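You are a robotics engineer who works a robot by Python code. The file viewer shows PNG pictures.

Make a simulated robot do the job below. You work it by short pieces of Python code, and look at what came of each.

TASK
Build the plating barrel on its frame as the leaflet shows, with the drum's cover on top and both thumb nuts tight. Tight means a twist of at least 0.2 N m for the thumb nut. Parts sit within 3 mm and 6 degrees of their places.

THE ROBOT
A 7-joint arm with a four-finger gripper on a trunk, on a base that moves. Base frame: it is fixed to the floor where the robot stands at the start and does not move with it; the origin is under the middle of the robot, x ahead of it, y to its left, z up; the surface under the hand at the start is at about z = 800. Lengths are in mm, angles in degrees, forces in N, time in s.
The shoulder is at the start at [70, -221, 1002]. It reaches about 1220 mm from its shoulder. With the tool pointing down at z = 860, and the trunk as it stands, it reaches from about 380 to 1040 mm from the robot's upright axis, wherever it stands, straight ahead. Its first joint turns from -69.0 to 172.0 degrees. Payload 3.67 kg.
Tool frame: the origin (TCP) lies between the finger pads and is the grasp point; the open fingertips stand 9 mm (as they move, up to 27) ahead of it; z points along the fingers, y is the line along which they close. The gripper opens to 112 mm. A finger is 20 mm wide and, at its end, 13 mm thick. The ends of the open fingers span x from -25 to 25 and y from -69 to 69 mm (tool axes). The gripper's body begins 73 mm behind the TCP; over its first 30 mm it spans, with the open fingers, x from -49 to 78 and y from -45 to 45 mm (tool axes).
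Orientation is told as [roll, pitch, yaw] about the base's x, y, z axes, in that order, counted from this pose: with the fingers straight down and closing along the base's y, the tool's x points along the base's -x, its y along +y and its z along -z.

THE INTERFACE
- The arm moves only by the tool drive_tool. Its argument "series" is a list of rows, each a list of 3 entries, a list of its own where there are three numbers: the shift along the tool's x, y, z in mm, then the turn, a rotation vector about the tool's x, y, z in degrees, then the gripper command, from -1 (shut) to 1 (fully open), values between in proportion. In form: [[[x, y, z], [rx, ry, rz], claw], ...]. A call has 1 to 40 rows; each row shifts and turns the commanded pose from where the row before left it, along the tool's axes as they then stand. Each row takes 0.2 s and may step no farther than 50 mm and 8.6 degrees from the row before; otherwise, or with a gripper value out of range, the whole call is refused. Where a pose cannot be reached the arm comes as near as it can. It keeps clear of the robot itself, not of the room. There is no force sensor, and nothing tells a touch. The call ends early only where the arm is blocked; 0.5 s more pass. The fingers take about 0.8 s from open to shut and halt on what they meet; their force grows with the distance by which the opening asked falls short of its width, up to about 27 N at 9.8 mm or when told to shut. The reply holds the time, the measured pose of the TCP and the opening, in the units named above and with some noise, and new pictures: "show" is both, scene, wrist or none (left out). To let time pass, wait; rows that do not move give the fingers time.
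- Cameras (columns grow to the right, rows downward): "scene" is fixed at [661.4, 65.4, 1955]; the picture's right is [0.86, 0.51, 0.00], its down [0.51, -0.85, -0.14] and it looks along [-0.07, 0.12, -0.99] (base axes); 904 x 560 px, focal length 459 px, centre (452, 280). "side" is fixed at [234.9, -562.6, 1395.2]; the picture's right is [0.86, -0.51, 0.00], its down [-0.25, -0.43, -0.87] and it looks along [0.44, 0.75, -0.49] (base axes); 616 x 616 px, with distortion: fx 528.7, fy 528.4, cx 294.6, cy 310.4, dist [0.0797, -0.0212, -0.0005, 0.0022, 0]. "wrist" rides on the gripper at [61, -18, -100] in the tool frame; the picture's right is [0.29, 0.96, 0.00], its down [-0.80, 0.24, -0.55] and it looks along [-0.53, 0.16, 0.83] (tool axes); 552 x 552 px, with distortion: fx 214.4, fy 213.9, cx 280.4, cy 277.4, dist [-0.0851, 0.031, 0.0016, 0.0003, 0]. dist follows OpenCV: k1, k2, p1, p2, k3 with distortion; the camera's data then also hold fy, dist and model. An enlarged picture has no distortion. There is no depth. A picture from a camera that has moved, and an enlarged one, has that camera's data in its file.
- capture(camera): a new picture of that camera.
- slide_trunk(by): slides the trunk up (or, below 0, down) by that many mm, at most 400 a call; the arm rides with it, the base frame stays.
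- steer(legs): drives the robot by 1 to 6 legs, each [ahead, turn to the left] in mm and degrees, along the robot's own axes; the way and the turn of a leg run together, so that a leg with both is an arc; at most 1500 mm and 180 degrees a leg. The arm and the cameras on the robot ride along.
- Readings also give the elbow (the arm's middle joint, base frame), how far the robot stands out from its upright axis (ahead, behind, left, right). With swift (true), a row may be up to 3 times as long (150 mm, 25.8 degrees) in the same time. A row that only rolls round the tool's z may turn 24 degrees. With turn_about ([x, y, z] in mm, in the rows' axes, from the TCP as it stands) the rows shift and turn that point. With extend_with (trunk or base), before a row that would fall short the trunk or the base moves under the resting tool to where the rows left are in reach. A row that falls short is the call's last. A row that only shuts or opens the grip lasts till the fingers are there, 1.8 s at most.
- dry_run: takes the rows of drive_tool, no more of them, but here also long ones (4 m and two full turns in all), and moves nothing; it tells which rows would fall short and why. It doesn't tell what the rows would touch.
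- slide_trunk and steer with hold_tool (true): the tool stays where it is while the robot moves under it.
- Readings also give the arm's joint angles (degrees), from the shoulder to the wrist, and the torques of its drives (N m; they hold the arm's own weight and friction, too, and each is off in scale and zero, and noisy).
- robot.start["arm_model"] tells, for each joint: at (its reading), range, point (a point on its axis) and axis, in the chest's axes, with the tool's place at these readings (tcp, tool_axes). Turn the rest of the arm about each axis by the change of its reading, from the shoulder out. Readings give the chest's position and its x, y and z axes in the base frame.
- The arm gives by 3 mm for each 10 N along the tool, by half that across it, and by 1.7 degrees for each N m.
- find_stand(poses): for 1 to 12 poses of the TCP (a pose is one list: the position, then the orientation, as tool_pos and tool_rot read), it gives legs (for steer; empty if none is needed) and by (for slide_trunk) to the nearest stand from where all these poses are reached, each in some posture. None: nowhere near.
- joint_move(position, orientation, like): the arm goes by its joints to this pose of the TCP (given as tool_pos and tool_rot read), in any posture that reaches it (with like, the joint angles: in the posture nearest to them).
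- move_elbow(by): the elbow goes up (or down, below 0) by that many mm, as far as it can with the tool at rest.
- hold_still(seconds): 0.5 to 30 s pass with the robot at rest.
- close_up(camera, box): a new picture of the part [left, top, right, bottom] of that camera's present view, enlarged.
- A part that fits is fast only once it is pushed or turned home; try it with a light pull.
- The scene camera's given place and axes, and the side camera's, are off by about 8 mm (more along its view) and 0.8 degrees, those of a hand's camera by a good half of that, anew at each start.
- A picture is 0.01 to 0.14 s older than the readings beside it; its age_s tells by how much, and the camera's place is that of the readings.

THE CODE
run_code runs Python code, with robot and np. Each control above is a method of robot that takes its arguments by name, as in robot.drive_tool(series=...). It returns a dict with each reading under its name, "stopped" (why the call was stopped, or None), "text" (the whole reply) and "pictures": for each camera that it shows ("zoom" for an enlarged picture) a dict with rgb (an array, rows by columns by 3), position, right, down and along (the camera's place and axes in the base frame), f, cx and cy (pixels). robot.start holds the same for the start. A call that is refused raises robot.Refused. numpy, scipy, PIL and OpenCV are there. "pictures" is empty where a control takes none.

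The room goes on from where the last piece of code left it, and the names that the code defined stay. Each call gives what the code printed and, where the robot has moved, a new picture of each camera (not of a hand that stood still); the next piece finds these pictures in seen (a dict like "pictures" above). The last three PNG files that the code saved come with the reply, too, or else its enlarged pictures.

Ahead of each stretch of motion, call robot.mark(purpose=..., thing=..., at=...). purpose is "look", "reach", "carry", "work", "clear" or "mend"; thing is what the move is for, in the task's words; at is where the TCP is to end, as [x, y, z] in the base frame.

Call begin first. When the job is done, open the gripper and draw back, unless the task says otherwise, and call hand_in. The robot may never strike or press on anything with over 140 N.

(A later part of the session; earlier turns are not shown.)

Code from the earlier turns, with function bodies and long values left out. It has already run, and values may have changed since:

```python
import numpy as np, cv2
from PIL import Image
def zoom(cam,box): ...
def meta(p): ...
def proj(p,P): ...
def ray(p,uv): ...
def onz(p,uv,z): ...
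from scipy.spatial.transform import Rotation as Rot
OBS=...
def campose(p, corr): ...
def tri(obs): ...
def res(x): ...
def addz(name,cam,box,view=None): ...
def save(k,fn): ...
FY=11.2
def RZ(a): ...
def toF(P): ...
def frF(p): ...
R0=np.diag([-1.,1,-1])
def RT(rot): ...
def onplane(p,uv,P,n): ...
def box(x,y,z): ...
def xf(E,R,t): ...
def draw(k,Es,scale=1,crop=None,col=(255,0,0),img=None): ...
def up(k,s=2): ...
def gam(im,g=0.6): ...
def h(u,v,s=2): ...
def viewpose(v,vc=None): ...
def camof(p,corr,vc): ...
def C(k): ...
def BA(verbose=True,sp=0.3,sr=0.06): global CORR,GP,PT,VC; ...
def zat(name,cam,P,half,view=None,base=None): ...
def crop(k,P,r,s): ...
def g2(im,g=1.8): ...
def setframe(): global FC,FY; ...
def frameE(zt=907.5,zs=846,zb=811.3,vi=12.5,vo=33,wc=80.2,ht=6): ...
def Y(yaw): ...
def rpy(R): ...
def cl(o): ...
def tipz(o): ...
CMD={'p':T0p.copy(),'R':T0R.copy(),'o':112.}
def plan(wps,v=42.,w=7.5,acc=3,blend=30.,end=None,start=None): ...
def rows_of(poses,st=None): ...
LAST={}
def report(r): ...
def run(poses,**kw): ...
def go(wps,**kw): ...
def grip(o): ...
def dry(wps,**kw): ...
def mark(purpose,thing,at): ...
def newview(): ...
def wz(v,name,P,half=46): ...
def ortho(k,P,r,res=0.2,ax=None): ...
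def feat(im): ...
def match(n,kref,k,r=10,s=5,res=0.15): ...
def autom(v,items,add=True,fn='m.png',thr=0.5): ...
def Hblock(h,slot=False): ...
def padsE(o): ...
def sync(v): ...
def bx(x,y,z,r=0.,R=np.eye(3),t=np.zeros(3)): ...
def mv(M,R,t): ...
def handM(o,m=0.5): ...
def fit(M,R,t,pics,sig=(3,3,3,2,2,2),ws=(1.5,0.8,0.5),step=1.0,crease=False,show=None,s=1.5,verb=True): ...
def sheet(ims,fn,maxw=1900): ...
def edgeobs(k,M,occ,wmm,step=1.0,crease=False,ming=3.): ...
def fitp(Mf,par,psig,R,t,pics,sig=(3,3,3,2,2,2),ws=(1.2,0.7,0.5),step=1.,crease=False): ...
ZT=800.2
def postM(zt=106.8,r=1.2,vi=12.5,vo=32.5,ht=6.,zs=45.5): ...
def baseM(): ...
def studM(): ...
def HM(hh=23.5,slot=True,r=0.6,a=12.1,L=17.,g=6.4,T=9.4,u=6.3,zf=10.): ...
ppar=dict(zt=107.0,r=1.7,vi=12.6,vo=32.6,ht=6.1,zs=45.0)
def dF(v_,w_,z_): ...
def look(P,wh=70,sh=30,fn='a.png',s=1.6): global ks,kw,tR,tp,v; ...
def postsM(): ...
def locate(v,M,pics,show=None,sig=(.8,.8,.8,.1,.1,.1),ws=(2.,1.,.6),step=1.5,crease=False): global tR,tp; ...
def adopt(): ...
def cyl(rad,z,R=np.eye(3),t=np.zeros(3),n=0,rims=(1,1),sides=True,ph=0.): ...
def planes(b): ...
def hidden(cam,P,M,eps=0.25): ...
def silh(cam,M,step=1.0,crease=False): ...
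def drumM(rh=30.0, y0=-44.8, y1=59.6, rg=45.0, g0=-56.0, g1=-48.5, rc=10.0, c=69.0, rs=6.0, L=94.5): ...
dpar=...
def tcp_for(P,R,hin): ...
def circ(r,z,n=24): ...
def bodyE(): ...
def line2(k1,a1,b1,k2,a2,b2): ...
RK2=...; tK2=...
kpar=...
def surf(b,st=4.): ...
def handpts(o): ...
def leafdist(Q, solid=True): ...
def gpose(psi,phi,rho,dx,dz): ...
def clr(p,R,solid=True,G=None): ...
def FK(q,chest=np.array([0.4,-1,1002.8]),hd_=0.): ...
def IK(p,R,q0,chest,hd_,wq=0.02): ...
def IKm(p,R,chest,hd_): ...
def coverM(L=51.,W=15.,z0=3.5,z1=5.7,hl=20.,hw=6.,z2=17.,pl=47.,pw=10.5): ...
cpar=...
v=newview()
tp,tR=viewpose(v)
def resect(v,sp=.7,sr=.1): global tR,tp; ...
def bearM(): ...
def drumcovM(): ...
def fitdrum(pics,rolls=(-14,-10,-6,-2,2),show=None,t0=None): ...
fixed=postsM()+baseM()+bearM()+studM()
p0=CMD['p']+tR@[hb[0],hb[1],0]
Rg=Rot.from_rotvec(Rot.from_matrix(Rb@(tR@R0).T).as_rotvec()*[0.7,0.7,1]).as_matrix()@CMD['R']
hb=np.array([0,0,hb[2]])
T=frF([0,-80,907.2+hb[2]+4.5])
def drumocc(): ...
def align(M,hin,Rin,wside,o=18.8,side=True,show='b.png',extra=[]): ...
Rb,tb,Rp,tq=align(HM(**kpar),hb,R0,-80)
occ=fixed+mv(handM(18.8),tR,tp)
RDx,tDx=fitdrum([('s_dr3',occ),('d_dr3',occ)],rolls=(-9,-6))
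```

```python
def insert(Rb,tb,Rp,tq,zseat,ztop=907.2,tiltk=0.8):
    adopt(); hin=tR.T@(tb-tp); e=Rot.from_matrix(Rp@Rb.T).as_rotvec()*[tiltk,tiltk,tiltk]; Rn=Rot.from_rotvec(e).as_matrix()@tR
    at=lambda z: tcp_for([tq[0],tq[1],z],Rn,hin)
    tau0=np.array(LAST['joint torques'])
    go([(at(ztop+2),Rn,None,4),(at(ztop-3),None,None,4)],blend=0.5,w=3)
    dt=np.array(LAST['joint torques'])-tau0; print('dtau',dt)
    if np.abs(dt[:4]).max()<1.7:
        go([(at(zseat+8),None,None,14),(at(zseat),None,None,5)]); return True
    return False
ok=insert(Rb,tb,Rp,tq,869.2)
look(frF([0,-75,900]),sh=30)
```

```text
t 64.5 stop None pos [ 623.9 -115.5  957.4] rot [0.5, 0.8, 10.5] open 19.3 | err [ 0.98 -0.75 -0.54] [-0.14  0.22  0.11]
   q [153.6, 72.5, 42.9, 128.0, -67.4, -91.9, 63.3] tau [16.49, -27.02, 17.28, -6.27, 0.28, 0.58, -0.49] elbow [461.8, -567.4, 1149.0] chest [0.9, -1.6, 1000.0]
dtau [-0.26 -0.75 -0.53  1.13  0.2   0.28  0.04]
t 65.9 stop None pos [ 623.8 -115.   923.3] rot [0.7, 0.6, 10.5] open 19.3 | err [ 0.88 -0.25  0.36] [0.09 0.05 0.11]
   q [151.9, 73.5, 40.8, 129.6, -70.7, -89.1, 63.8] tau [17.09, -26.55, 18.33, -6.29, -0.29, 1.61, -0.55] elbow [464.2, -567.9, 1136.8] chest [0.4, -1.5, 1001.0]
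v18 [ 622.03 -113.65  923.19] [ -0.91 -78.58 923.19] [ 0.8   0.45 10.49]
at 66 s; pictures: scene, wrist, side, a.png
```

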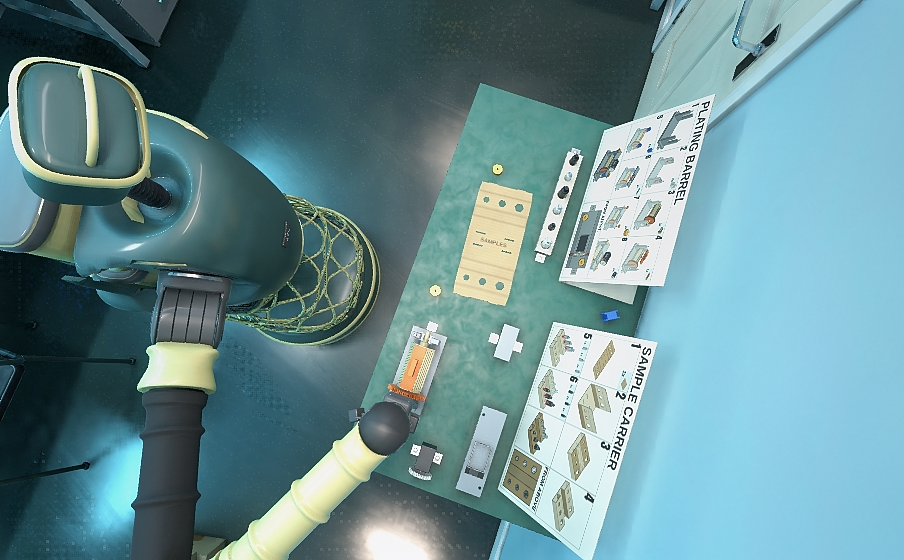

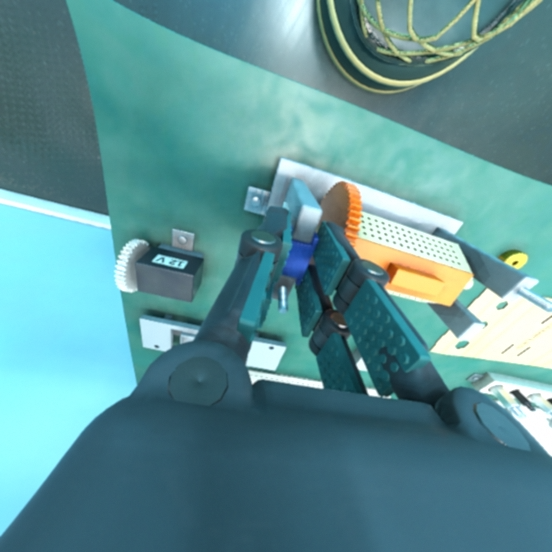

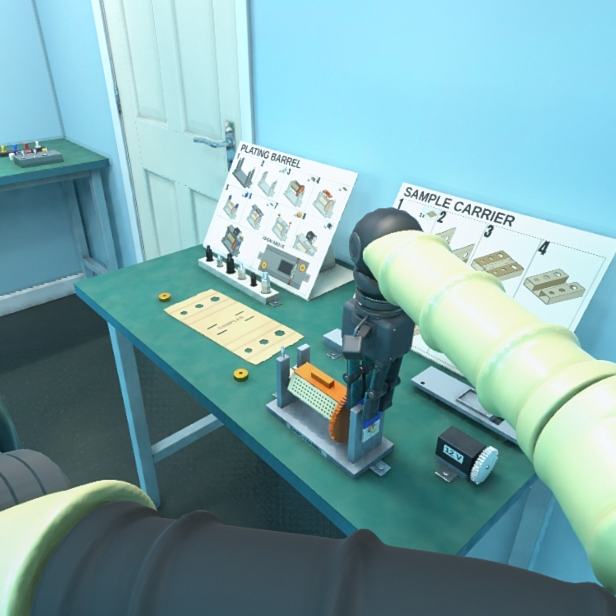

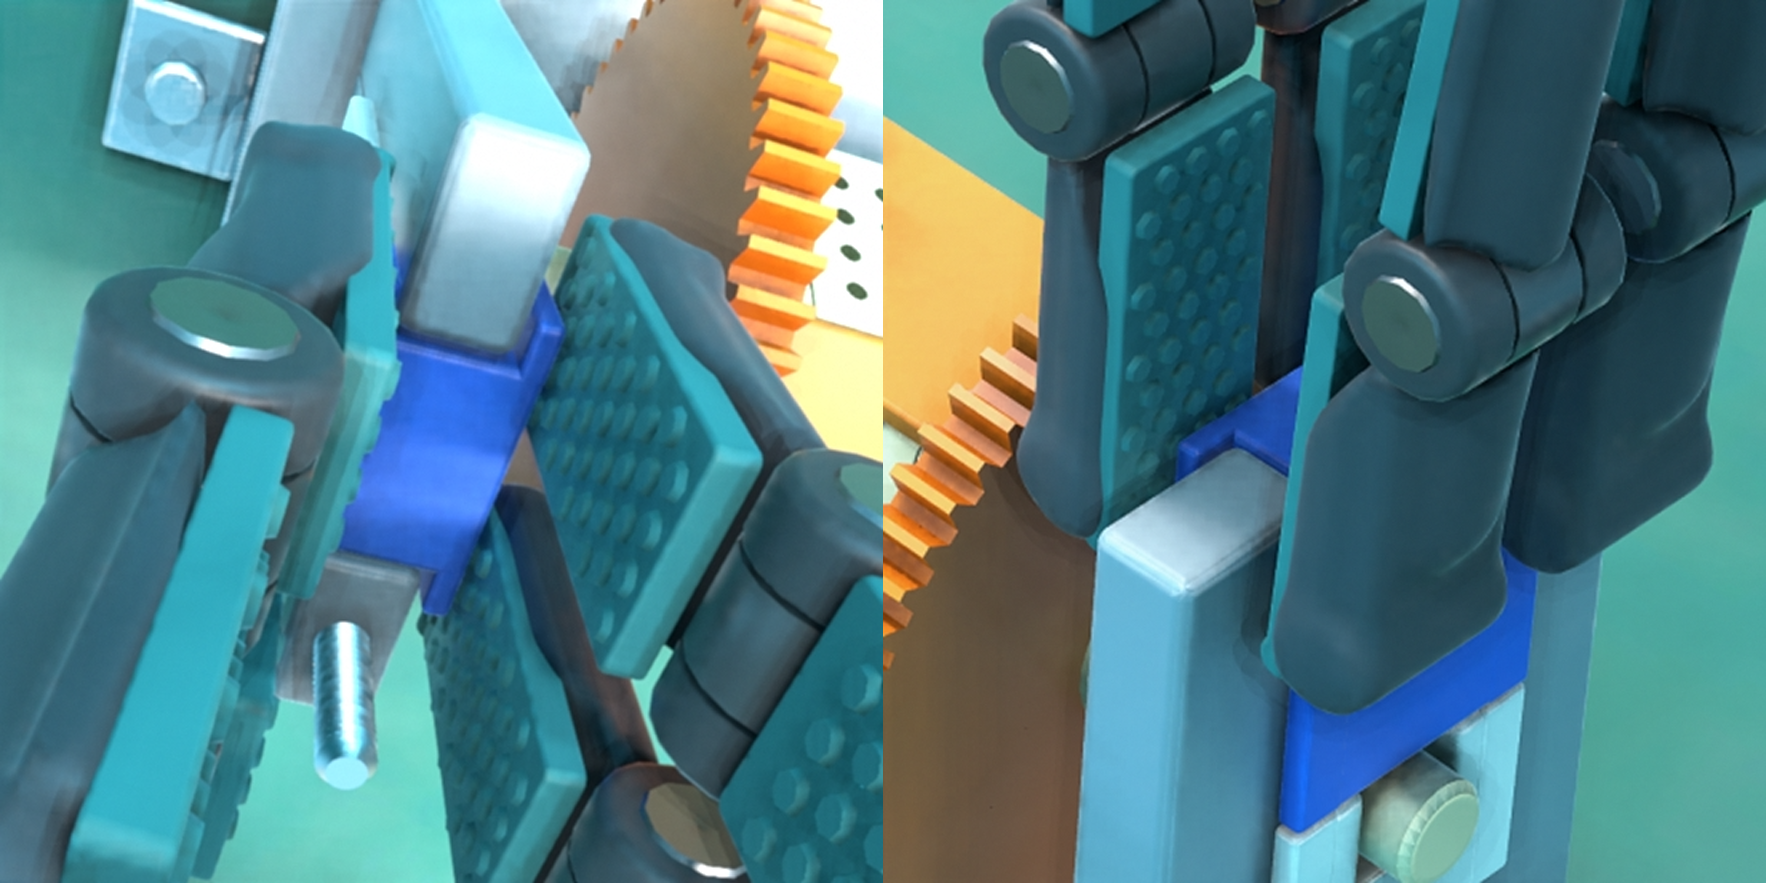

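```python
def gposeW(psi,phi,rho,dx,dz,off=(0,0,0)):
    p,R=gpose(psi,phi,rho,dx,dz); return frF(p+np.array(off,float)),RZ(FY)@R
def pathclr(ps,solid=False):
    out=[]
    for p,R,o in ps:
        G=handpts(o); c=clr(toF(p),RZ(FY).T@R,solid,G); m={k:x.min() for k,x in c.items()}; k=min(m,key=m.get); out.append((round(m[k],1),k,int(c[k].argmin())))
    return out
GA=(29,6,1.5,-3,11.5)
pg,Rg=gposeW(*GA); print(toF(pg),rpy(Rg),{k:x.round(0).tolist() for k,x in clr(toF(pg),RZ(FY).T@Rg,False,handpts(29)).items()})
p1,R1=gposeW(12,6,1,-3,11.5,(-175,-5,55))
p2,R2=gposeW(12,6,1,-3,11.5,(-55,-5,26))
p3,R3=gposeW(*GA,(-3,0,22))
st=dict(p=p1,R=R1,o=29)
ps=plan([(p2,R2,29),(p3,R3,29),(pg,Rg,29)],start=st,v=8,w=3,blend=10)
for a,b in zip(ps,pathclr(ps)): print(toF(a[0]).round(0),rpy(a[1]).round(0),b)
```

```text
[397.59 278.77 852.4 ] [-1.51 -6.   39.69] {'fing': [35.0, 29.0, 42.0], 'body': [14.0, 8.0, 49.0], 'box': [40.0, 59.0, 42.0], 'cam': [65.0, 11.0, 108.0], 'neck': [17.0, 19.0, 61.0], 'ball': [21.0, 28.0, 59.0]}
[224. 275. 907.] [-1. -6. 23.] (np.float64(56.3), 'fing', 0)
[227. 275. 906.] [-1. -6. 23.] (np.float64(52.8), 'fing', 0)
[233. 275. 905.] [-1. -6. 23.] (np.float64(47.2), 'fing', 0)
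[241. 275. 903.] [-1. -6. 23.] (np.float64(40.4), 'fing', 0)
[249. 275. 901.] [-1. -6. 23.] (np.float64(34.0), 'fing', 0)
[256. 275. 899.] [-1. -6. 23.] (np.float64(28.1), 'fing', 0)
[264. 275. 897.] [-1. -6. 23.] (np.float64(23.1), 'fing', 0)
[272. 275. 895.] [-1. -6. 23.] (np.float64(19.9), 'fing', 0)
[279. 275. 894.] [-1. -6. 23.] (np.float64(19.1), 'fing', 0)
[287. 275. 892.] [-1. -6. 23.] (np.float64(16.8), 'fing', 0)
[294. 275. 890.] [-1. -6. 23.] (np.float64(11.6), 'fing', 0)
[302. 275. 888.] [-1. -6. 23.] (np.float64(10.0), 'fing', 0)
[310. 275. 886.] [-1. -6. 23.] (np.float64(10.1), 'fing', 0)
[317. 275. 884.] [-1. -6. 23.] (np.float64(10.3), 'fing', 0)
[325. 275. 883.] [-1. -6. 23.] (np.float64(12.0), 'fing', 0)
[333. 275. 881.] [-1. -6. 23.] (np.float64(12.2), 'fing', 0)
[340. 275. 879.] [-1. -6. 23.] (np.float64(10.5), 'body', 0)
[348. 275. 878.] [-1. -6. 25.] (np.float64(9.8), 'body', 0)
[356. 276. 877.] [-1. -6. 27.] (np.float64(9.2), 'body', 0)
[364. 277. 877.] [-1. -6. 30.] (np.float64(8.7), 'body', 0)
[371. 277. 876.] [-1. -6. 32.] (np.float64(8.3), 'body', 0)
[379. 278. 876.] [-1. -6. 35.] (np.float64(8.0), 'body', 0)
[387. 278. 875.] [-1. -6. 37.] (np.float64(7.9), 'body', 0)
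[393. 279. 871.] [-2. -6. 40.] (np.float64(8.0), 'body', 0)
[396. 279. 864.] [-2. -6. 40.] (np.float64(8.1), 'body', 1)
[397. 279. 857.] [-2. -6. 40.] (np.float64(7.9), 'body', 1)
[397. 279. 854.] [-2. -6. 40.] (np.float64(7.8), 'body', 1)
[398. 279. 852.] [-2. -6. 40.] (np.float64(7.8), 'body', 1)
at 66 s; pictures: none, as the robot has not moved
```

```python
p0=CMD['p'].copy()
mark('clear','first blue block',p0+[0,0,60])
run([(p0+dF(0,-0.9,0),CMD['R'],0),(p0+dF(0,-1.3,0),CMD['R'],22.5),(p0+dF(0,-1.3,0),CMD['R'],22.5)])
GA=(29,6,2,-3,11.5); pg,Rg=gposeW(*GA)
p1,R1=gposeW(12,6,1,-3,11.5,(-150,-5,48))
ps=plan([(p0+dF(0,-1.3,20),None,22.5,12),(p0+dF(0,-1.3,75),None,29),(frF([150,235,975]),R1,29),(p1,R1,29,25)],blend=30)
print(min(pathclr(ps))); print(robot.dry_run(series=rows_of(ps))['text'])
mark('reach','second blue block',pg)
run(ps)
look(tK2+[0,0,20],wh=46,sh=60)
```

```text
t 66.7 stop None pos [ 624.1 -116.9  922.8] rot [0.8, 0.5, 10.6] open 22.1 | err [ 0.94 -0.88 -0.14] [ 0.2  -0.03  0.21]
   q [152.0, 73.8, 40.7, 129.7, -70.8, -89.1, 63.7] tau [17.51, -27.17, 18.48, -5.94, 0.17, 0.25, -0.48] elbow [462.3, -573.1, 1136.4] chest [0.7, -1.2, 1000.9]
(np.float64(34.8), 'fing', 0)
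every row is in reach
t 71.0 stop None pos [801.4 279.5 900.6] rot [-0.9, -5.7, 22.7] open 28.7 | err [-0.    0.22  0.2 ] [-0.02  0.32  0.07]
   q [122.5, 24.8, 54.1, 87.7, -64.0, -70.1, 52.9] tau [42.59, -1.89, 18.0, -9.2, -0.08, 0.52, -0.48] elbow [622.4, -164.7, 1243.8] chest [-0.4, -0.7, 1002.8]
v19 [801.04 280.57 902.75] [247.13 276.28 902.75] [-0.92 -5.91 22.83]
at 71 s; pictures: scene, wrist, side, a.png
```

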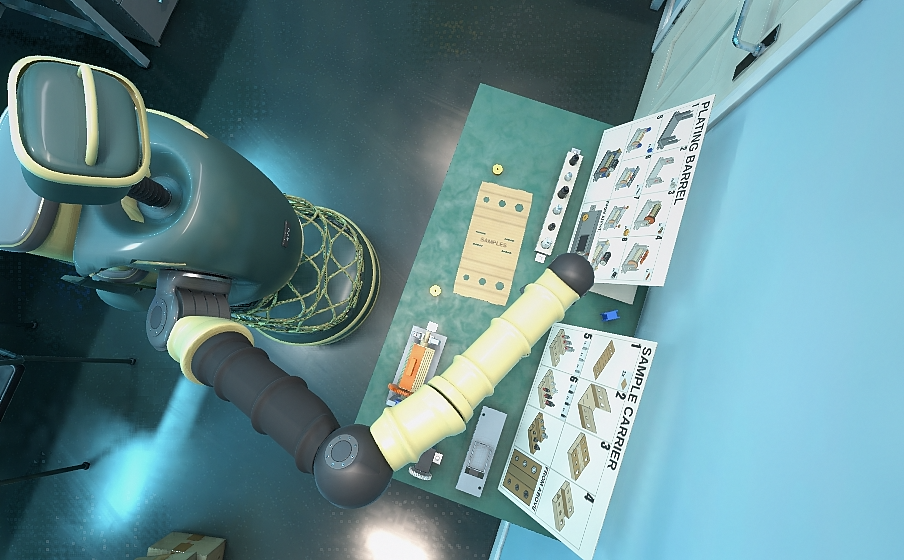

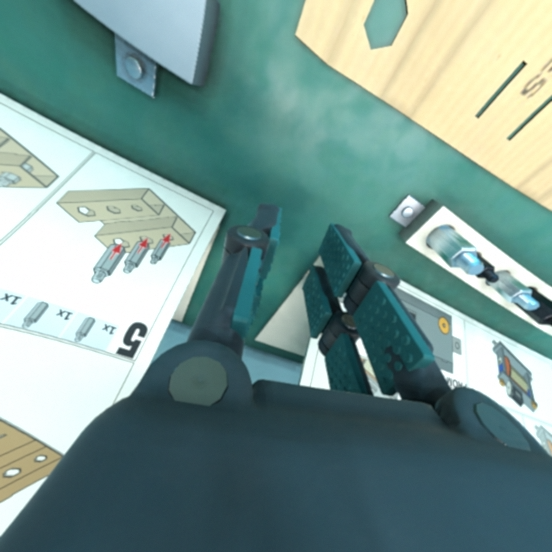

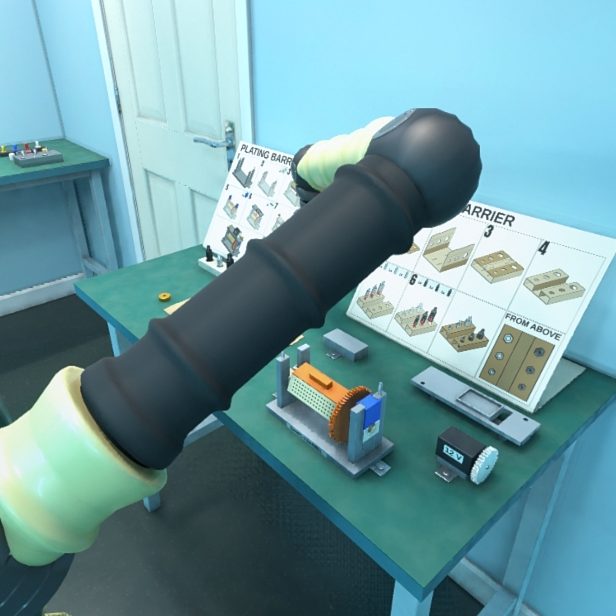

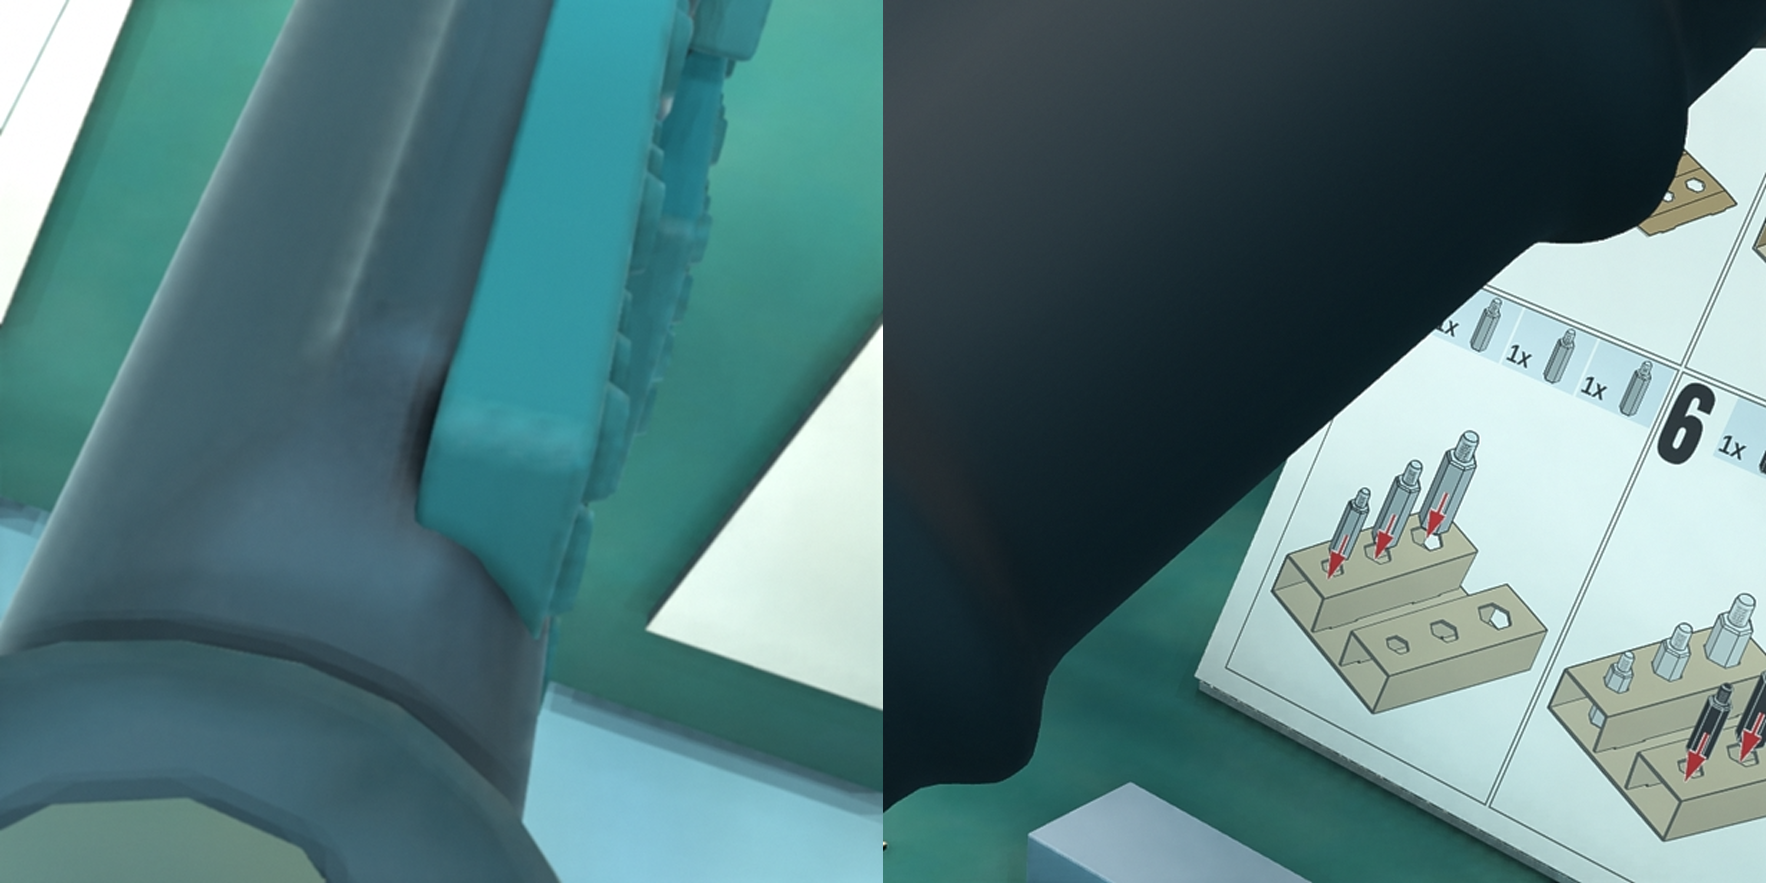

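```python
autom(v,[('hex3','s_blue',16),('card3','s_drum',8),('leafB','s_drum',8),('tabD','s_drum',5)])
OBS['tabD'].pop(v+'_tabD',None)
resect(v)
LE=[(frF([261.5,325.6,805]),frF([413.5,328.6,1068])),(frF([283,223.4,805]),frF([435,221.8,1068]))]
k=addz(v+'_gap','wrist',[90,170,390,470],v); Image.fromarray(draw(v+'_gap',LE,2)).save('a.png')
```

```text
hex3 0.53 [-0.38  0.33]
card3 0.92 [0.02 0.2 ]
leafB 0.75 [ 0.7  -0.52]
tabD 0.0 [0. 0.]
resect [-0.08  0.12 -0.59  0.   -0.02  0.17] [800.96 280.69 902.16] [-0.93 -5.94 23.01] true-cmd [-0.44  1.41  1.76]
at 71 s; pictures: m.png, a.png
```

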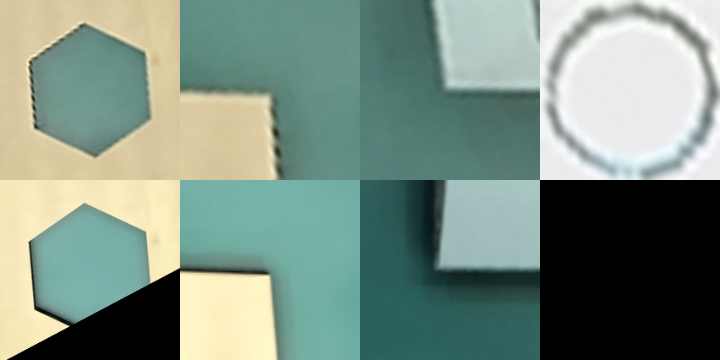

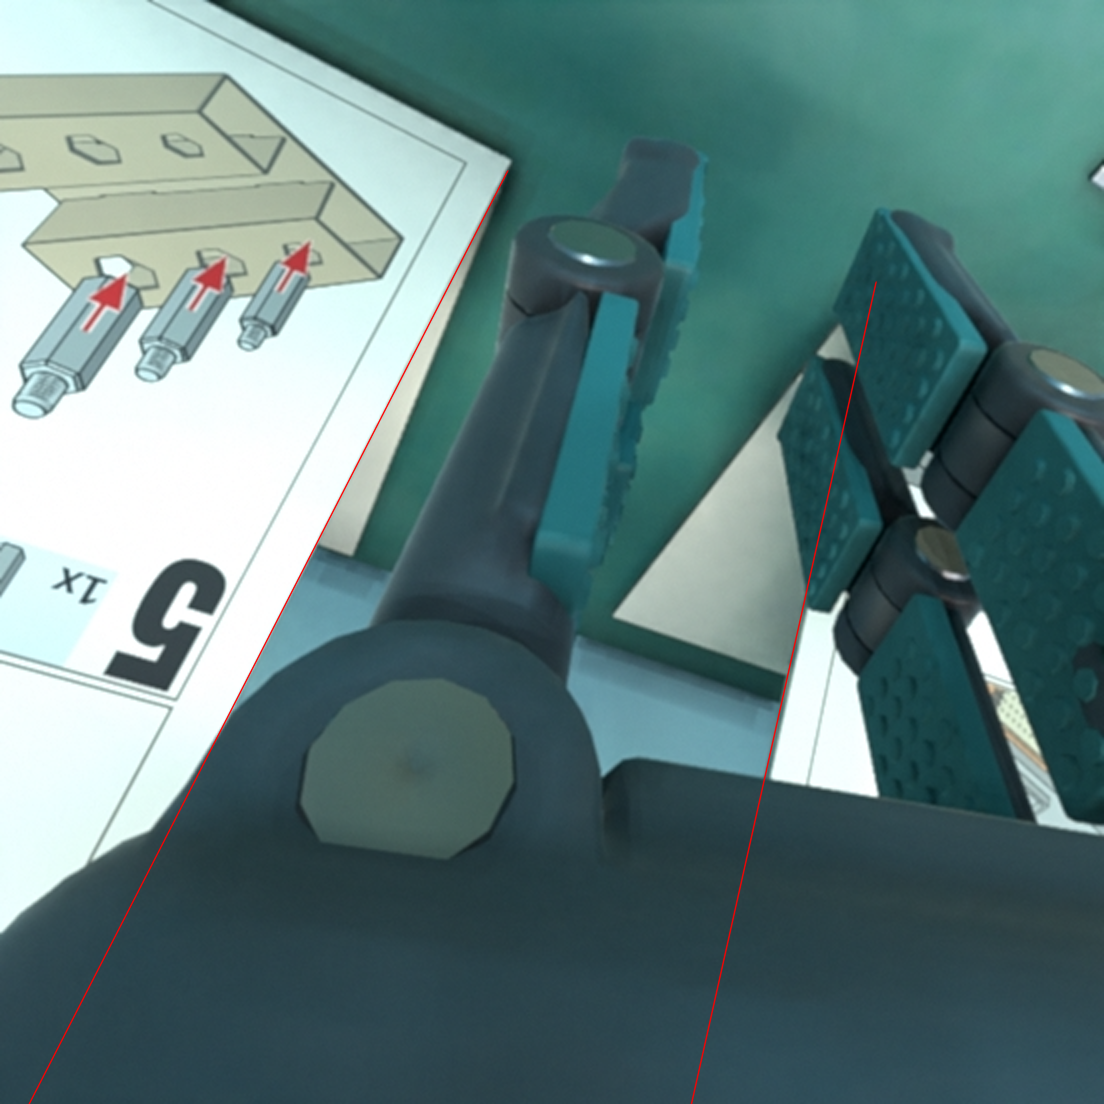

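```python
adopt()
p2,R2=gposeW(12,6,1,-3,11.5,(-55,-5,26)); p3,R3=gposeW(*GA,(-1.5,0,20))
ps=plan([(p2,R2,29),(p3,R3,29)],v=16,w=4.5,blend=12)
print(min(pathclr(ps))); print(robot.dry_run(series=rows_of(ps))['text'])
run(ps)
look(tK2+[0,0,25],wh=70,sh=60,fn=None)
hand=mv(handM(29),tR,tp)
Rb,tb=fit(HM(**kpar),RK2,tK2,[(kw,hand)],sig=(2,2,1,.2,.2,.7),ws=(2.5,1.5,.6),step=0.6,crease=True,show='b.png')
print('block in tool',tR.T@(tb-tp),Rot.from_matrix((tR@R0).T@Rb).as_rotvec(degrees=True))
zat('s_gap','scene',tp+[0,0,120],60); sheet([up('s_gap',1.2)],'a.png')
```

```text
(np.float64(6.9), 'body', 0)
every row is in reach
t 74.1 stop None pos [946.5 309.3 870.8] rot [-2.3, -6.0, 39.4] open 28.7 | err [-0.45 -1.04 -1.59] [-0.22 -0.19 -0.37]
   q [111.1, 18.1, 56.9, 60.0, -63.4, -74.1, 20.0] tau [49.82, -0.64, 16.23, -9.08, -0.08, 0.61, -0.48] elbow [647.0, -86.1, 1165.5] chest [0.6, -0.5, 1001.2]
v20 [946.36 310.02 871.4 ] [395.39 278.67 871.4 ] [-2.28 -6.17 39.33]
fit d [ 0.66  0.89 -1.12  0.08 -0.15 -0.3 ] sd [0.12 0.07 0.25 0.1  0.16 0.12] n [222] mad 0.03
block in tool [ 0.59  2.43 72.43] [2.35 5.98 2.78]
at 74 s; pictures: scene, wrist, side, b.png, a.png
```

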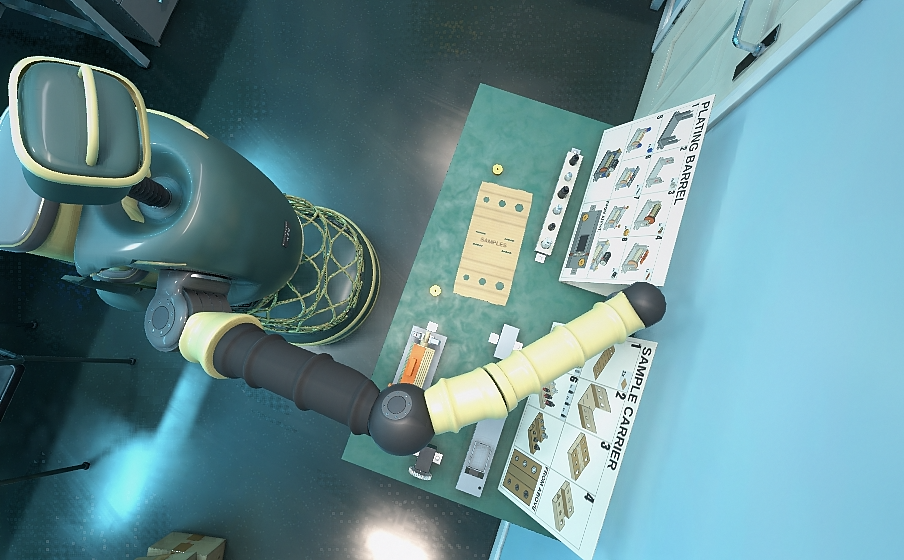

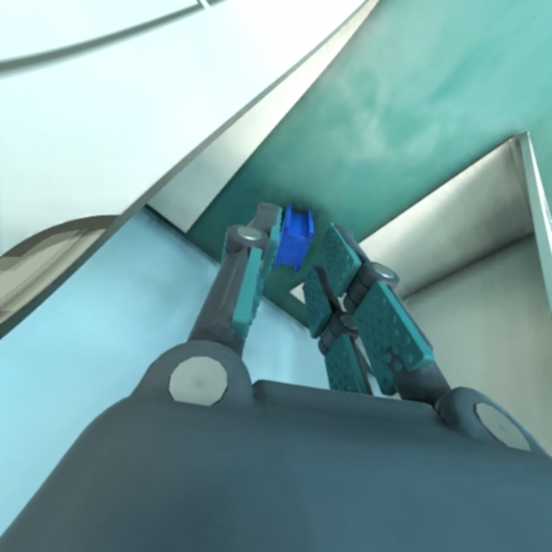

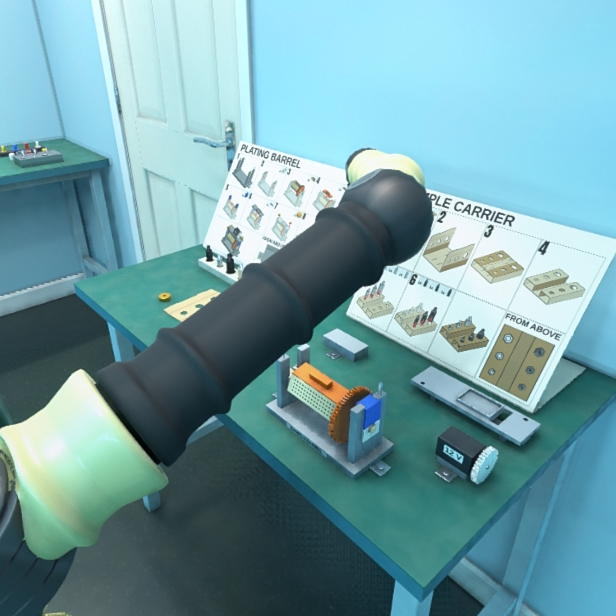

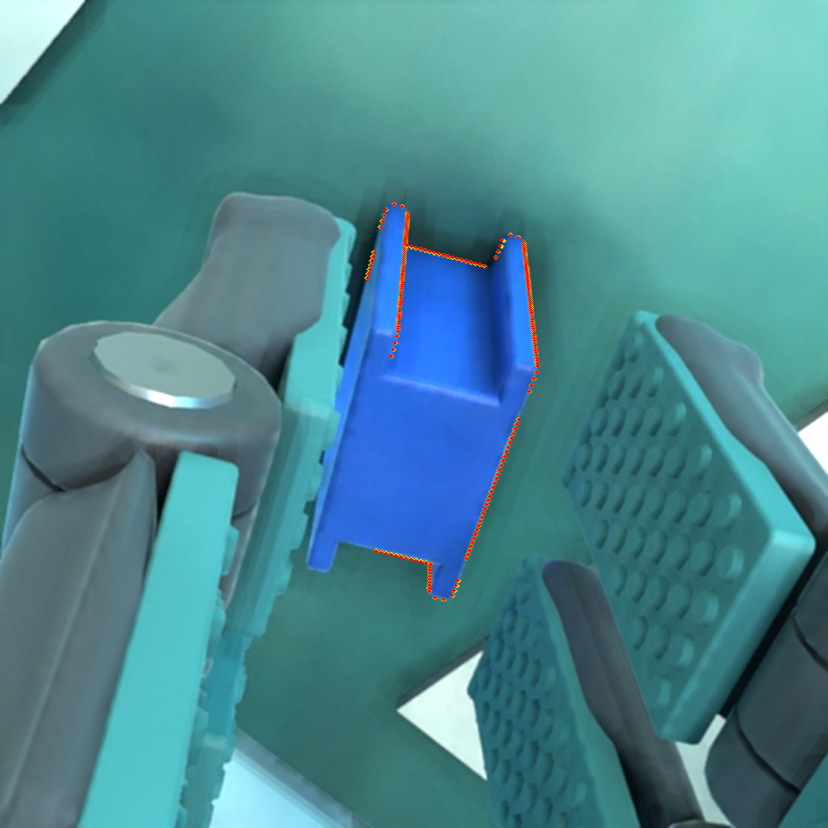

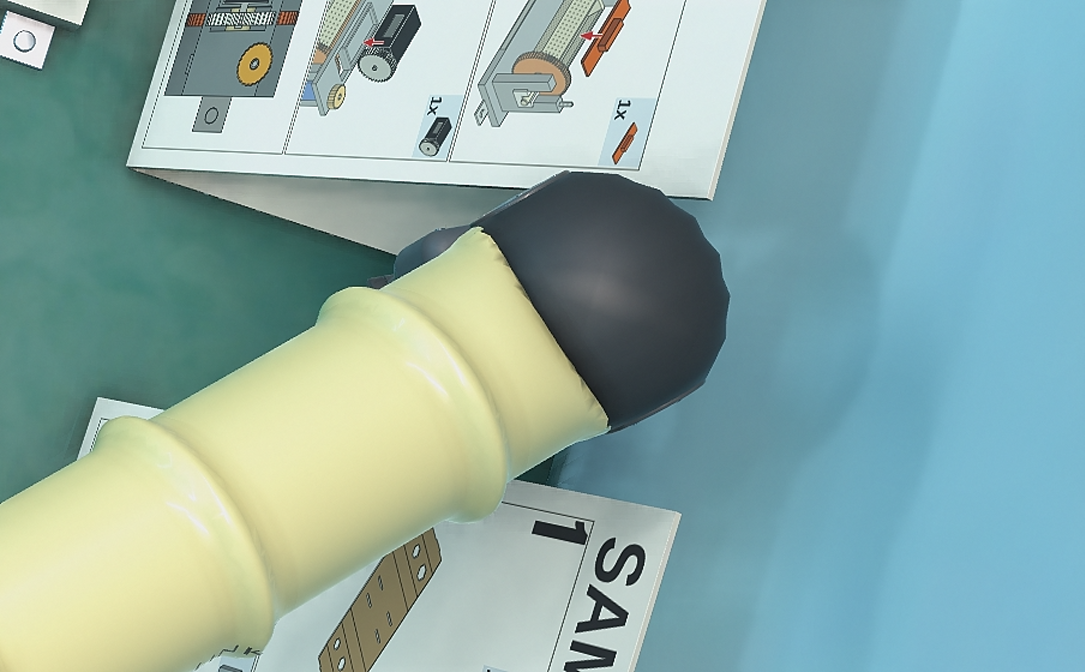

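```python
adopt()
pg2=pg+(tb-tK2)+[0,0,0.3]; print(toF(pg2))
ps=plan([(pg2,Rg,29)],v=9,w=3); print(min(pathclr(ps)))
run(ps+[(pg2,Rg,0)])
look(tK2+[0,0,25],wh=70,sh=60,fn=None)
hand=mv(handM(18.8),tR,tp); Rin=R0@Rot.from_euler('y',6,degrees=True).as_matrix()
hin=np.array([-3,0,27-11.5])-Rin@[0,0,37.2]; print(hin)
Rb,tb=fit(HM(**kpar),tR@Rin,tp+tR@hin,[(kw,hand)],sig=(2,.7,1,1.5,1.5,.7),ws=(2,1.2,.6),step=0.6,crease=True,show='b.png')
hin=tR.T@(tb-tp); Rin=tR.T@Rb; print('block in tool',hin,Rot.from_matrix(R0@Rin).as_rotvec(degrees=True))
```

```text
[397.63 279.98 851.57]
(np.float64(6.7), 'body', 0)
t 76.7 stop None pos [948.7 310.9 852.3] rot [-1.6, -5.7, 39.9] open 19.3 | err [ 0.38 -0.81  0.73] [0.12 0.49 0.2 ]
   q [109.7, 18.0, 57.2, 59.2, -63.3, -73.6, 19.0] tau [50.47, -1.08, 16.48, -9.46, 0.02, 0.44, -0.48] elbow [649.1, -84.9, 1150.2] chest [0.6, 0.0, 998.9]
v21 [949.06 312.43 852.45] [398.48 280.56 852.45] [-1.48 -5.8  39.88]
[ 0.89  0.   52.5 ]
fit d [ 0.62  1.17  0.41  2.87 -1.03  0.06] sd [0.36 0.25 0.86 0.23 0.42 0.3 ] n [121] mad 0.04
block in tool [ 0.23  1.17 52.16] [ 2.87  4.97 -0.09]
at 77 s; pictures: scene, wrist, side, b.png
```

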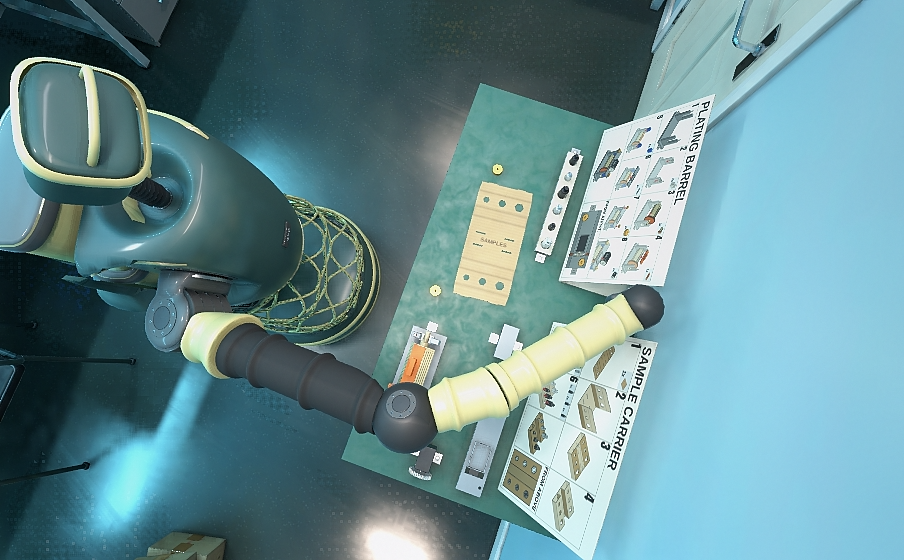

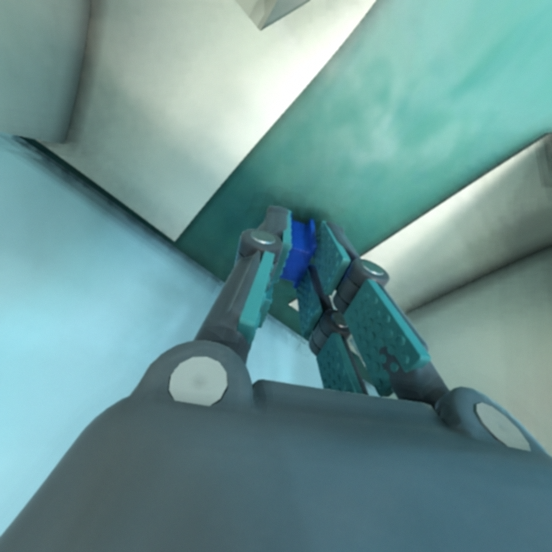

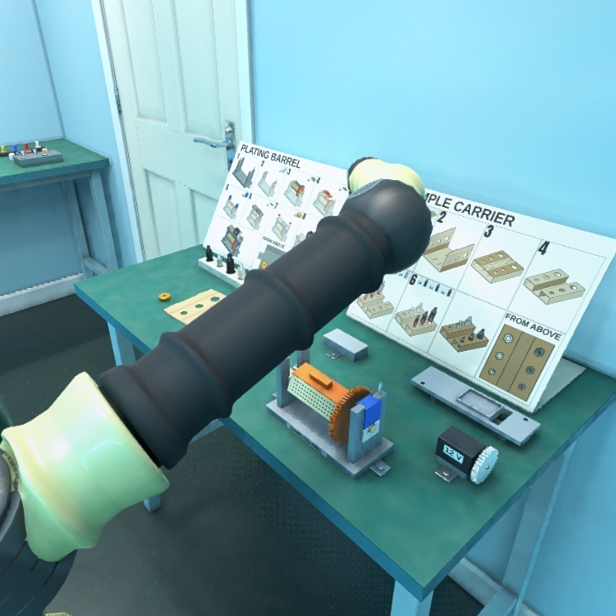

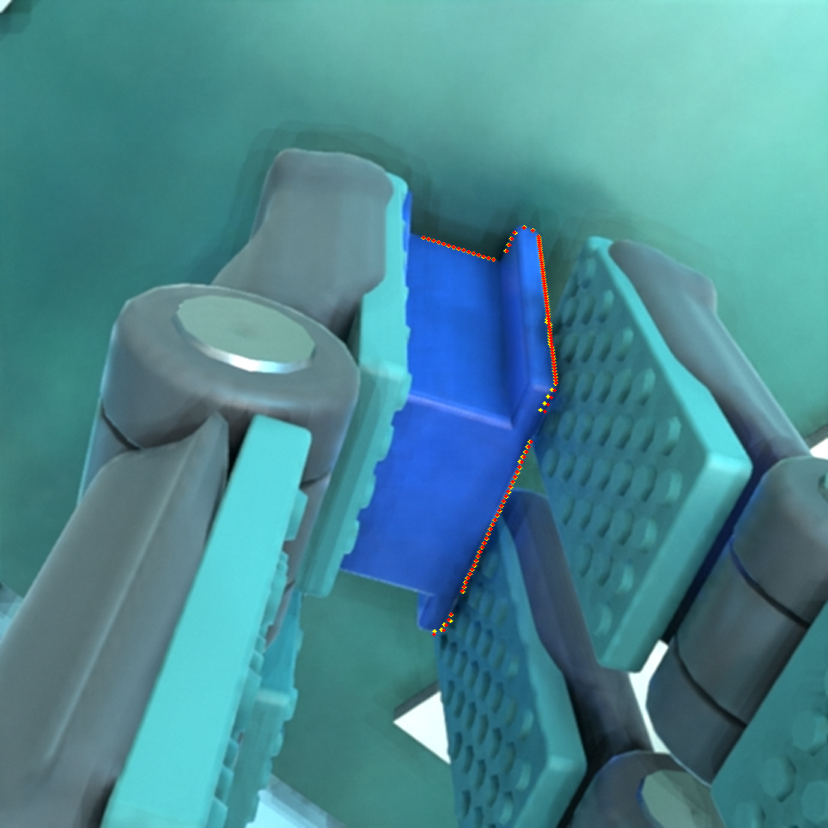

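```python
d=pg2-pg
Rt=RZ(FY+.05)@Rin.T; T=tcp_for(frF([0,80,907.2+5]),Rt,hin)
ps1=plan([(p3+d+dF(-2,0,0),R3,None,9),(p2+d,R2,None,16),(p1+d,R1,None,22),(T+dF(70,70,50),Rt,None),(T+[0,0,38],None,None,22),(T,None,None,16)],blend=14,w=5)
print(len(ps1),min(pathclr([(a,b,18.8) for a,b,c in ps1]))); print(robot.dry_run(series=rows_of(ps1)[:40])['text'])
print([toF(a[0]).round(0).tolist() for a in ps1[-14:]])
mark('carry','second blue block to the left slot',T-[0,0,43])
run(ps1)
look(frF([0,80,915]),sh=30)
```

```text
26 (np.float64(5.7), 'body', 0)
every row is in reach
[[221.0, 258.0, 916.0], [192.0, 238.0, 935.0], [162.0, 217.0, 954.0], [132.0, 197.0, 972.0], [102.0, 176.0, 991.0], [76.0, 159.0, 1008.0], [59.0, 144.0, 1013.0], [43.0, 129.0, 1010.0], [28.0, 114.0, 1008.0], [13.0, 99.0, 1005.0], [-1.0, 85.0, 1001.0], [-4.0, 81.0, 986.0], [-4.0, 81.0, 971.0], [-4.0, 81.0, 964.0]]
t 82.3 stop None pos [592.   40.3 965. ] rot [-2.8, -4.3, 11.2] open 19.3 | err [ 2.54 -2.75  0.83] [-0.04  0.67  0.41]
   q [146.9, 49.4, 48.0, 128.2, -64.3, -77.0, 76.9] tau [24.11, -14.77, 16.79, -9.17, -0.02, 0.37, -0.52] elbow [514.1, -418.6, 1288.3] chest [0.5, -1.6, 1001.9]
v22 [592.55  42.12 966.09] [ -1.43  79.96 966.09] [-2.57 -4.5  11.12]
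at 82 s; pictures: scene, wrist, side, a.png
```

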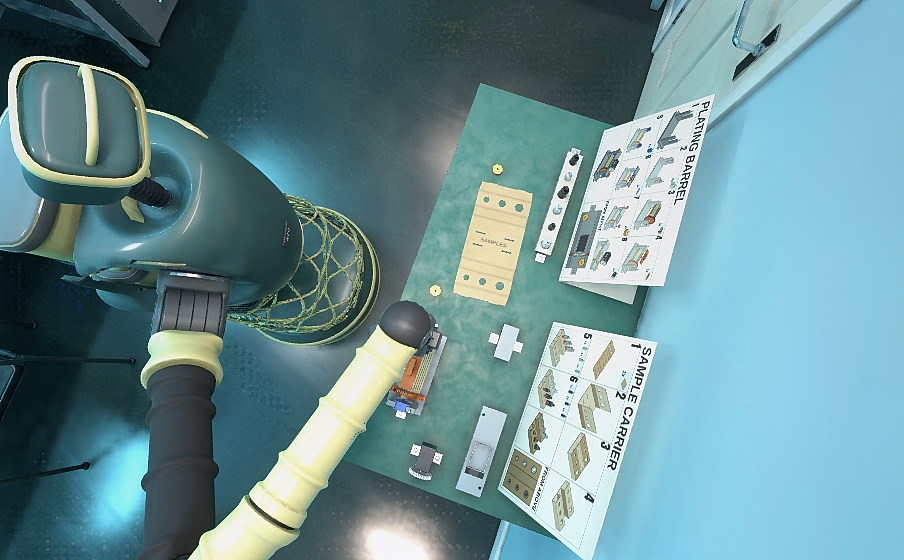

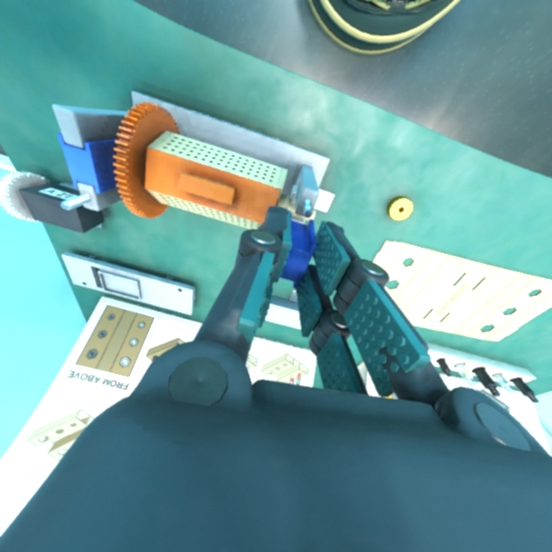

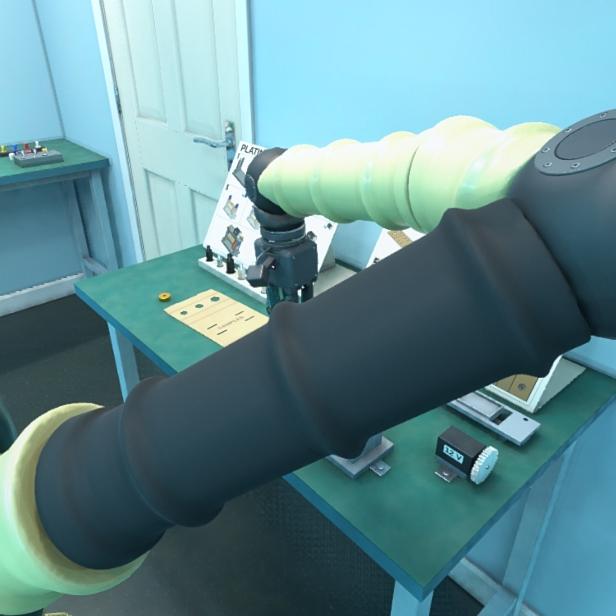

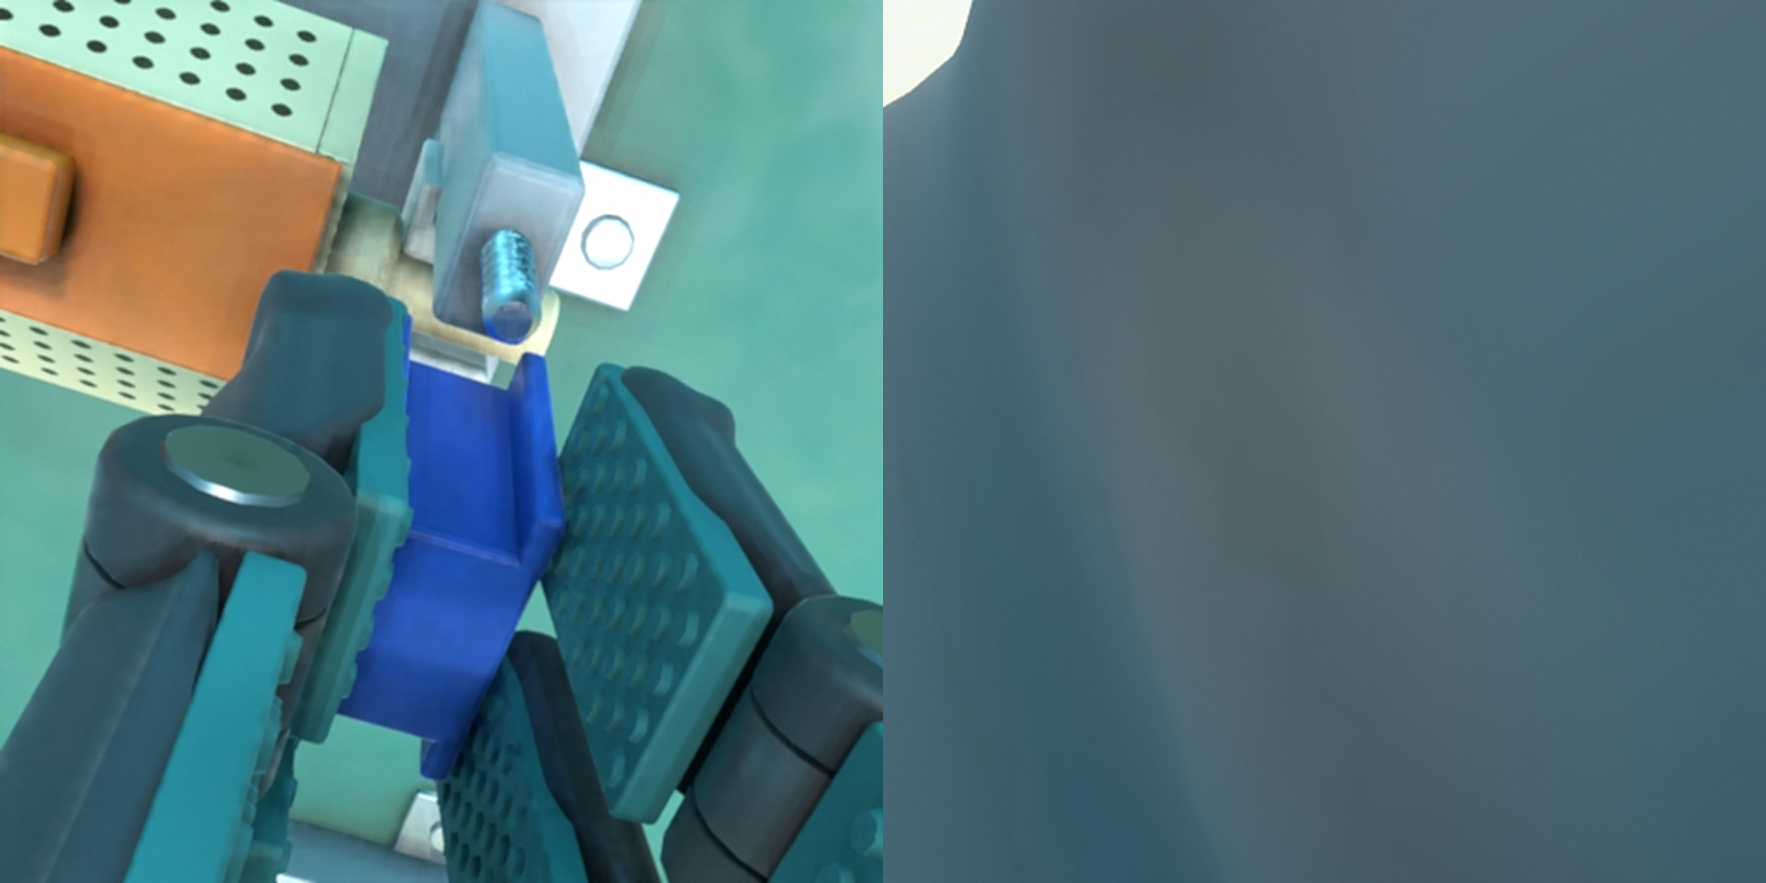

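```python
K1M=mv(HM(**kpar),RZ(FY),frF([0,-80,869.4]))
kL=wz(v,'L',frF([0,-80,890]),60); kz=wz(v,'blk',tp+tR@[0,0,35],40)
autom(v,[('hex1','s_blue',12),('card2','s_blue',8),('nut1','s_blue',6),('ph1','s_plate',6),('ph2','s_plate',6),('pl2','s_plate',6)]); resect(v)
M=HM(**kpar)
occ=mv(handM(18.8),tR,tp)+mv(M,tR@Rin,tp+tR@hin)+studM()+bearM()+drumocc()+K1M
locate(v,postsM()+baseM(),[(kw,occ),(kL,occ)],sig=(.4,.4,.4,.07,.07,.07),ws=(1,.6),show='a.png')
hand=mv(handM(18.8,0.1),tR,tp)+studM()
for sg in [(1,.5,.3,1.,.3,.3),(1,.5,1,1.,1.,.3)]:
    Rin0=R0@Rot.from_euler('xy',[2.5,5.8],degrees=True).as_matrix()
    Rb,tb=fit(M,tR@Rin0,tp+tR@[0.5,1,52.4],[(kz,hand)],sig=sg,step=0.5,crease=True,show='b.png',s=2)
    print('in tool',tR.T@(tb-tp),Rot.from_matrix(R0@tR.T@Rb).as_rotvec(degrees=True),'in frame',toF(tb),Rot.from_matrix(RZ(FY).T@Rb).as_rotvec(degrees=True))
```

```text
hex1 0.91 [-1.29 -1.11]
card2 0.94 [-1.04 -0.98]
nut1 0.97 [-1.21 -0.86]
ph1 0.92 [-0.77 -0.29]
ph2 0.88 [-1.67  0.7 ]
pl2 0.91 [-0.78 -0.31]
resect [-0.49 -0.72 -0.01 -0.14 -0.02  0.05] [592.06  41.4  966.07] [-2.71 -4.5  11.18] true-cmd [ 2.6  -1.65  1.9 ]
fit d [ 0.36 -0.16  0.33 -0.01  0.03 -0.01] sd [0.11 0.11 0.1  0.04 0.05 0.03] n [131, 88] mad 0.05
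tool [591.7   41.56 965.74] [ -2.36  79.56 965.74] [-2.7  -4.52 11.19] true-cmd [ 2.24 -1.49  1.57]
fit d [ 0.39  0.1  -0.02  0.07 -0.34 -0.21] sd [0.14 0.1  0.29 0.15 0.22 0.2 ] n [141] mad 0.04
in tool [ 0.11  1.11 52.46] [ 2.56  5.47 -0.35] in frame [  1.68  78.24 913.44] [-0.13  0.93  0.18]
fit d [ 0.36  0.07  0.21  0.17 -0.78 -0.15] sd [0.34 0.19 0.83 0.18 0.32 0.2 ] n [141] mad 0.03
in tool [ 0.12  1.07 52.23] [ 2.66  5.02 -0.31] in frame [  1.66  78.21 913.67] [-0.03  0.48  0.23]
at 82 s; pictures: m.png, a.png, b.png
```

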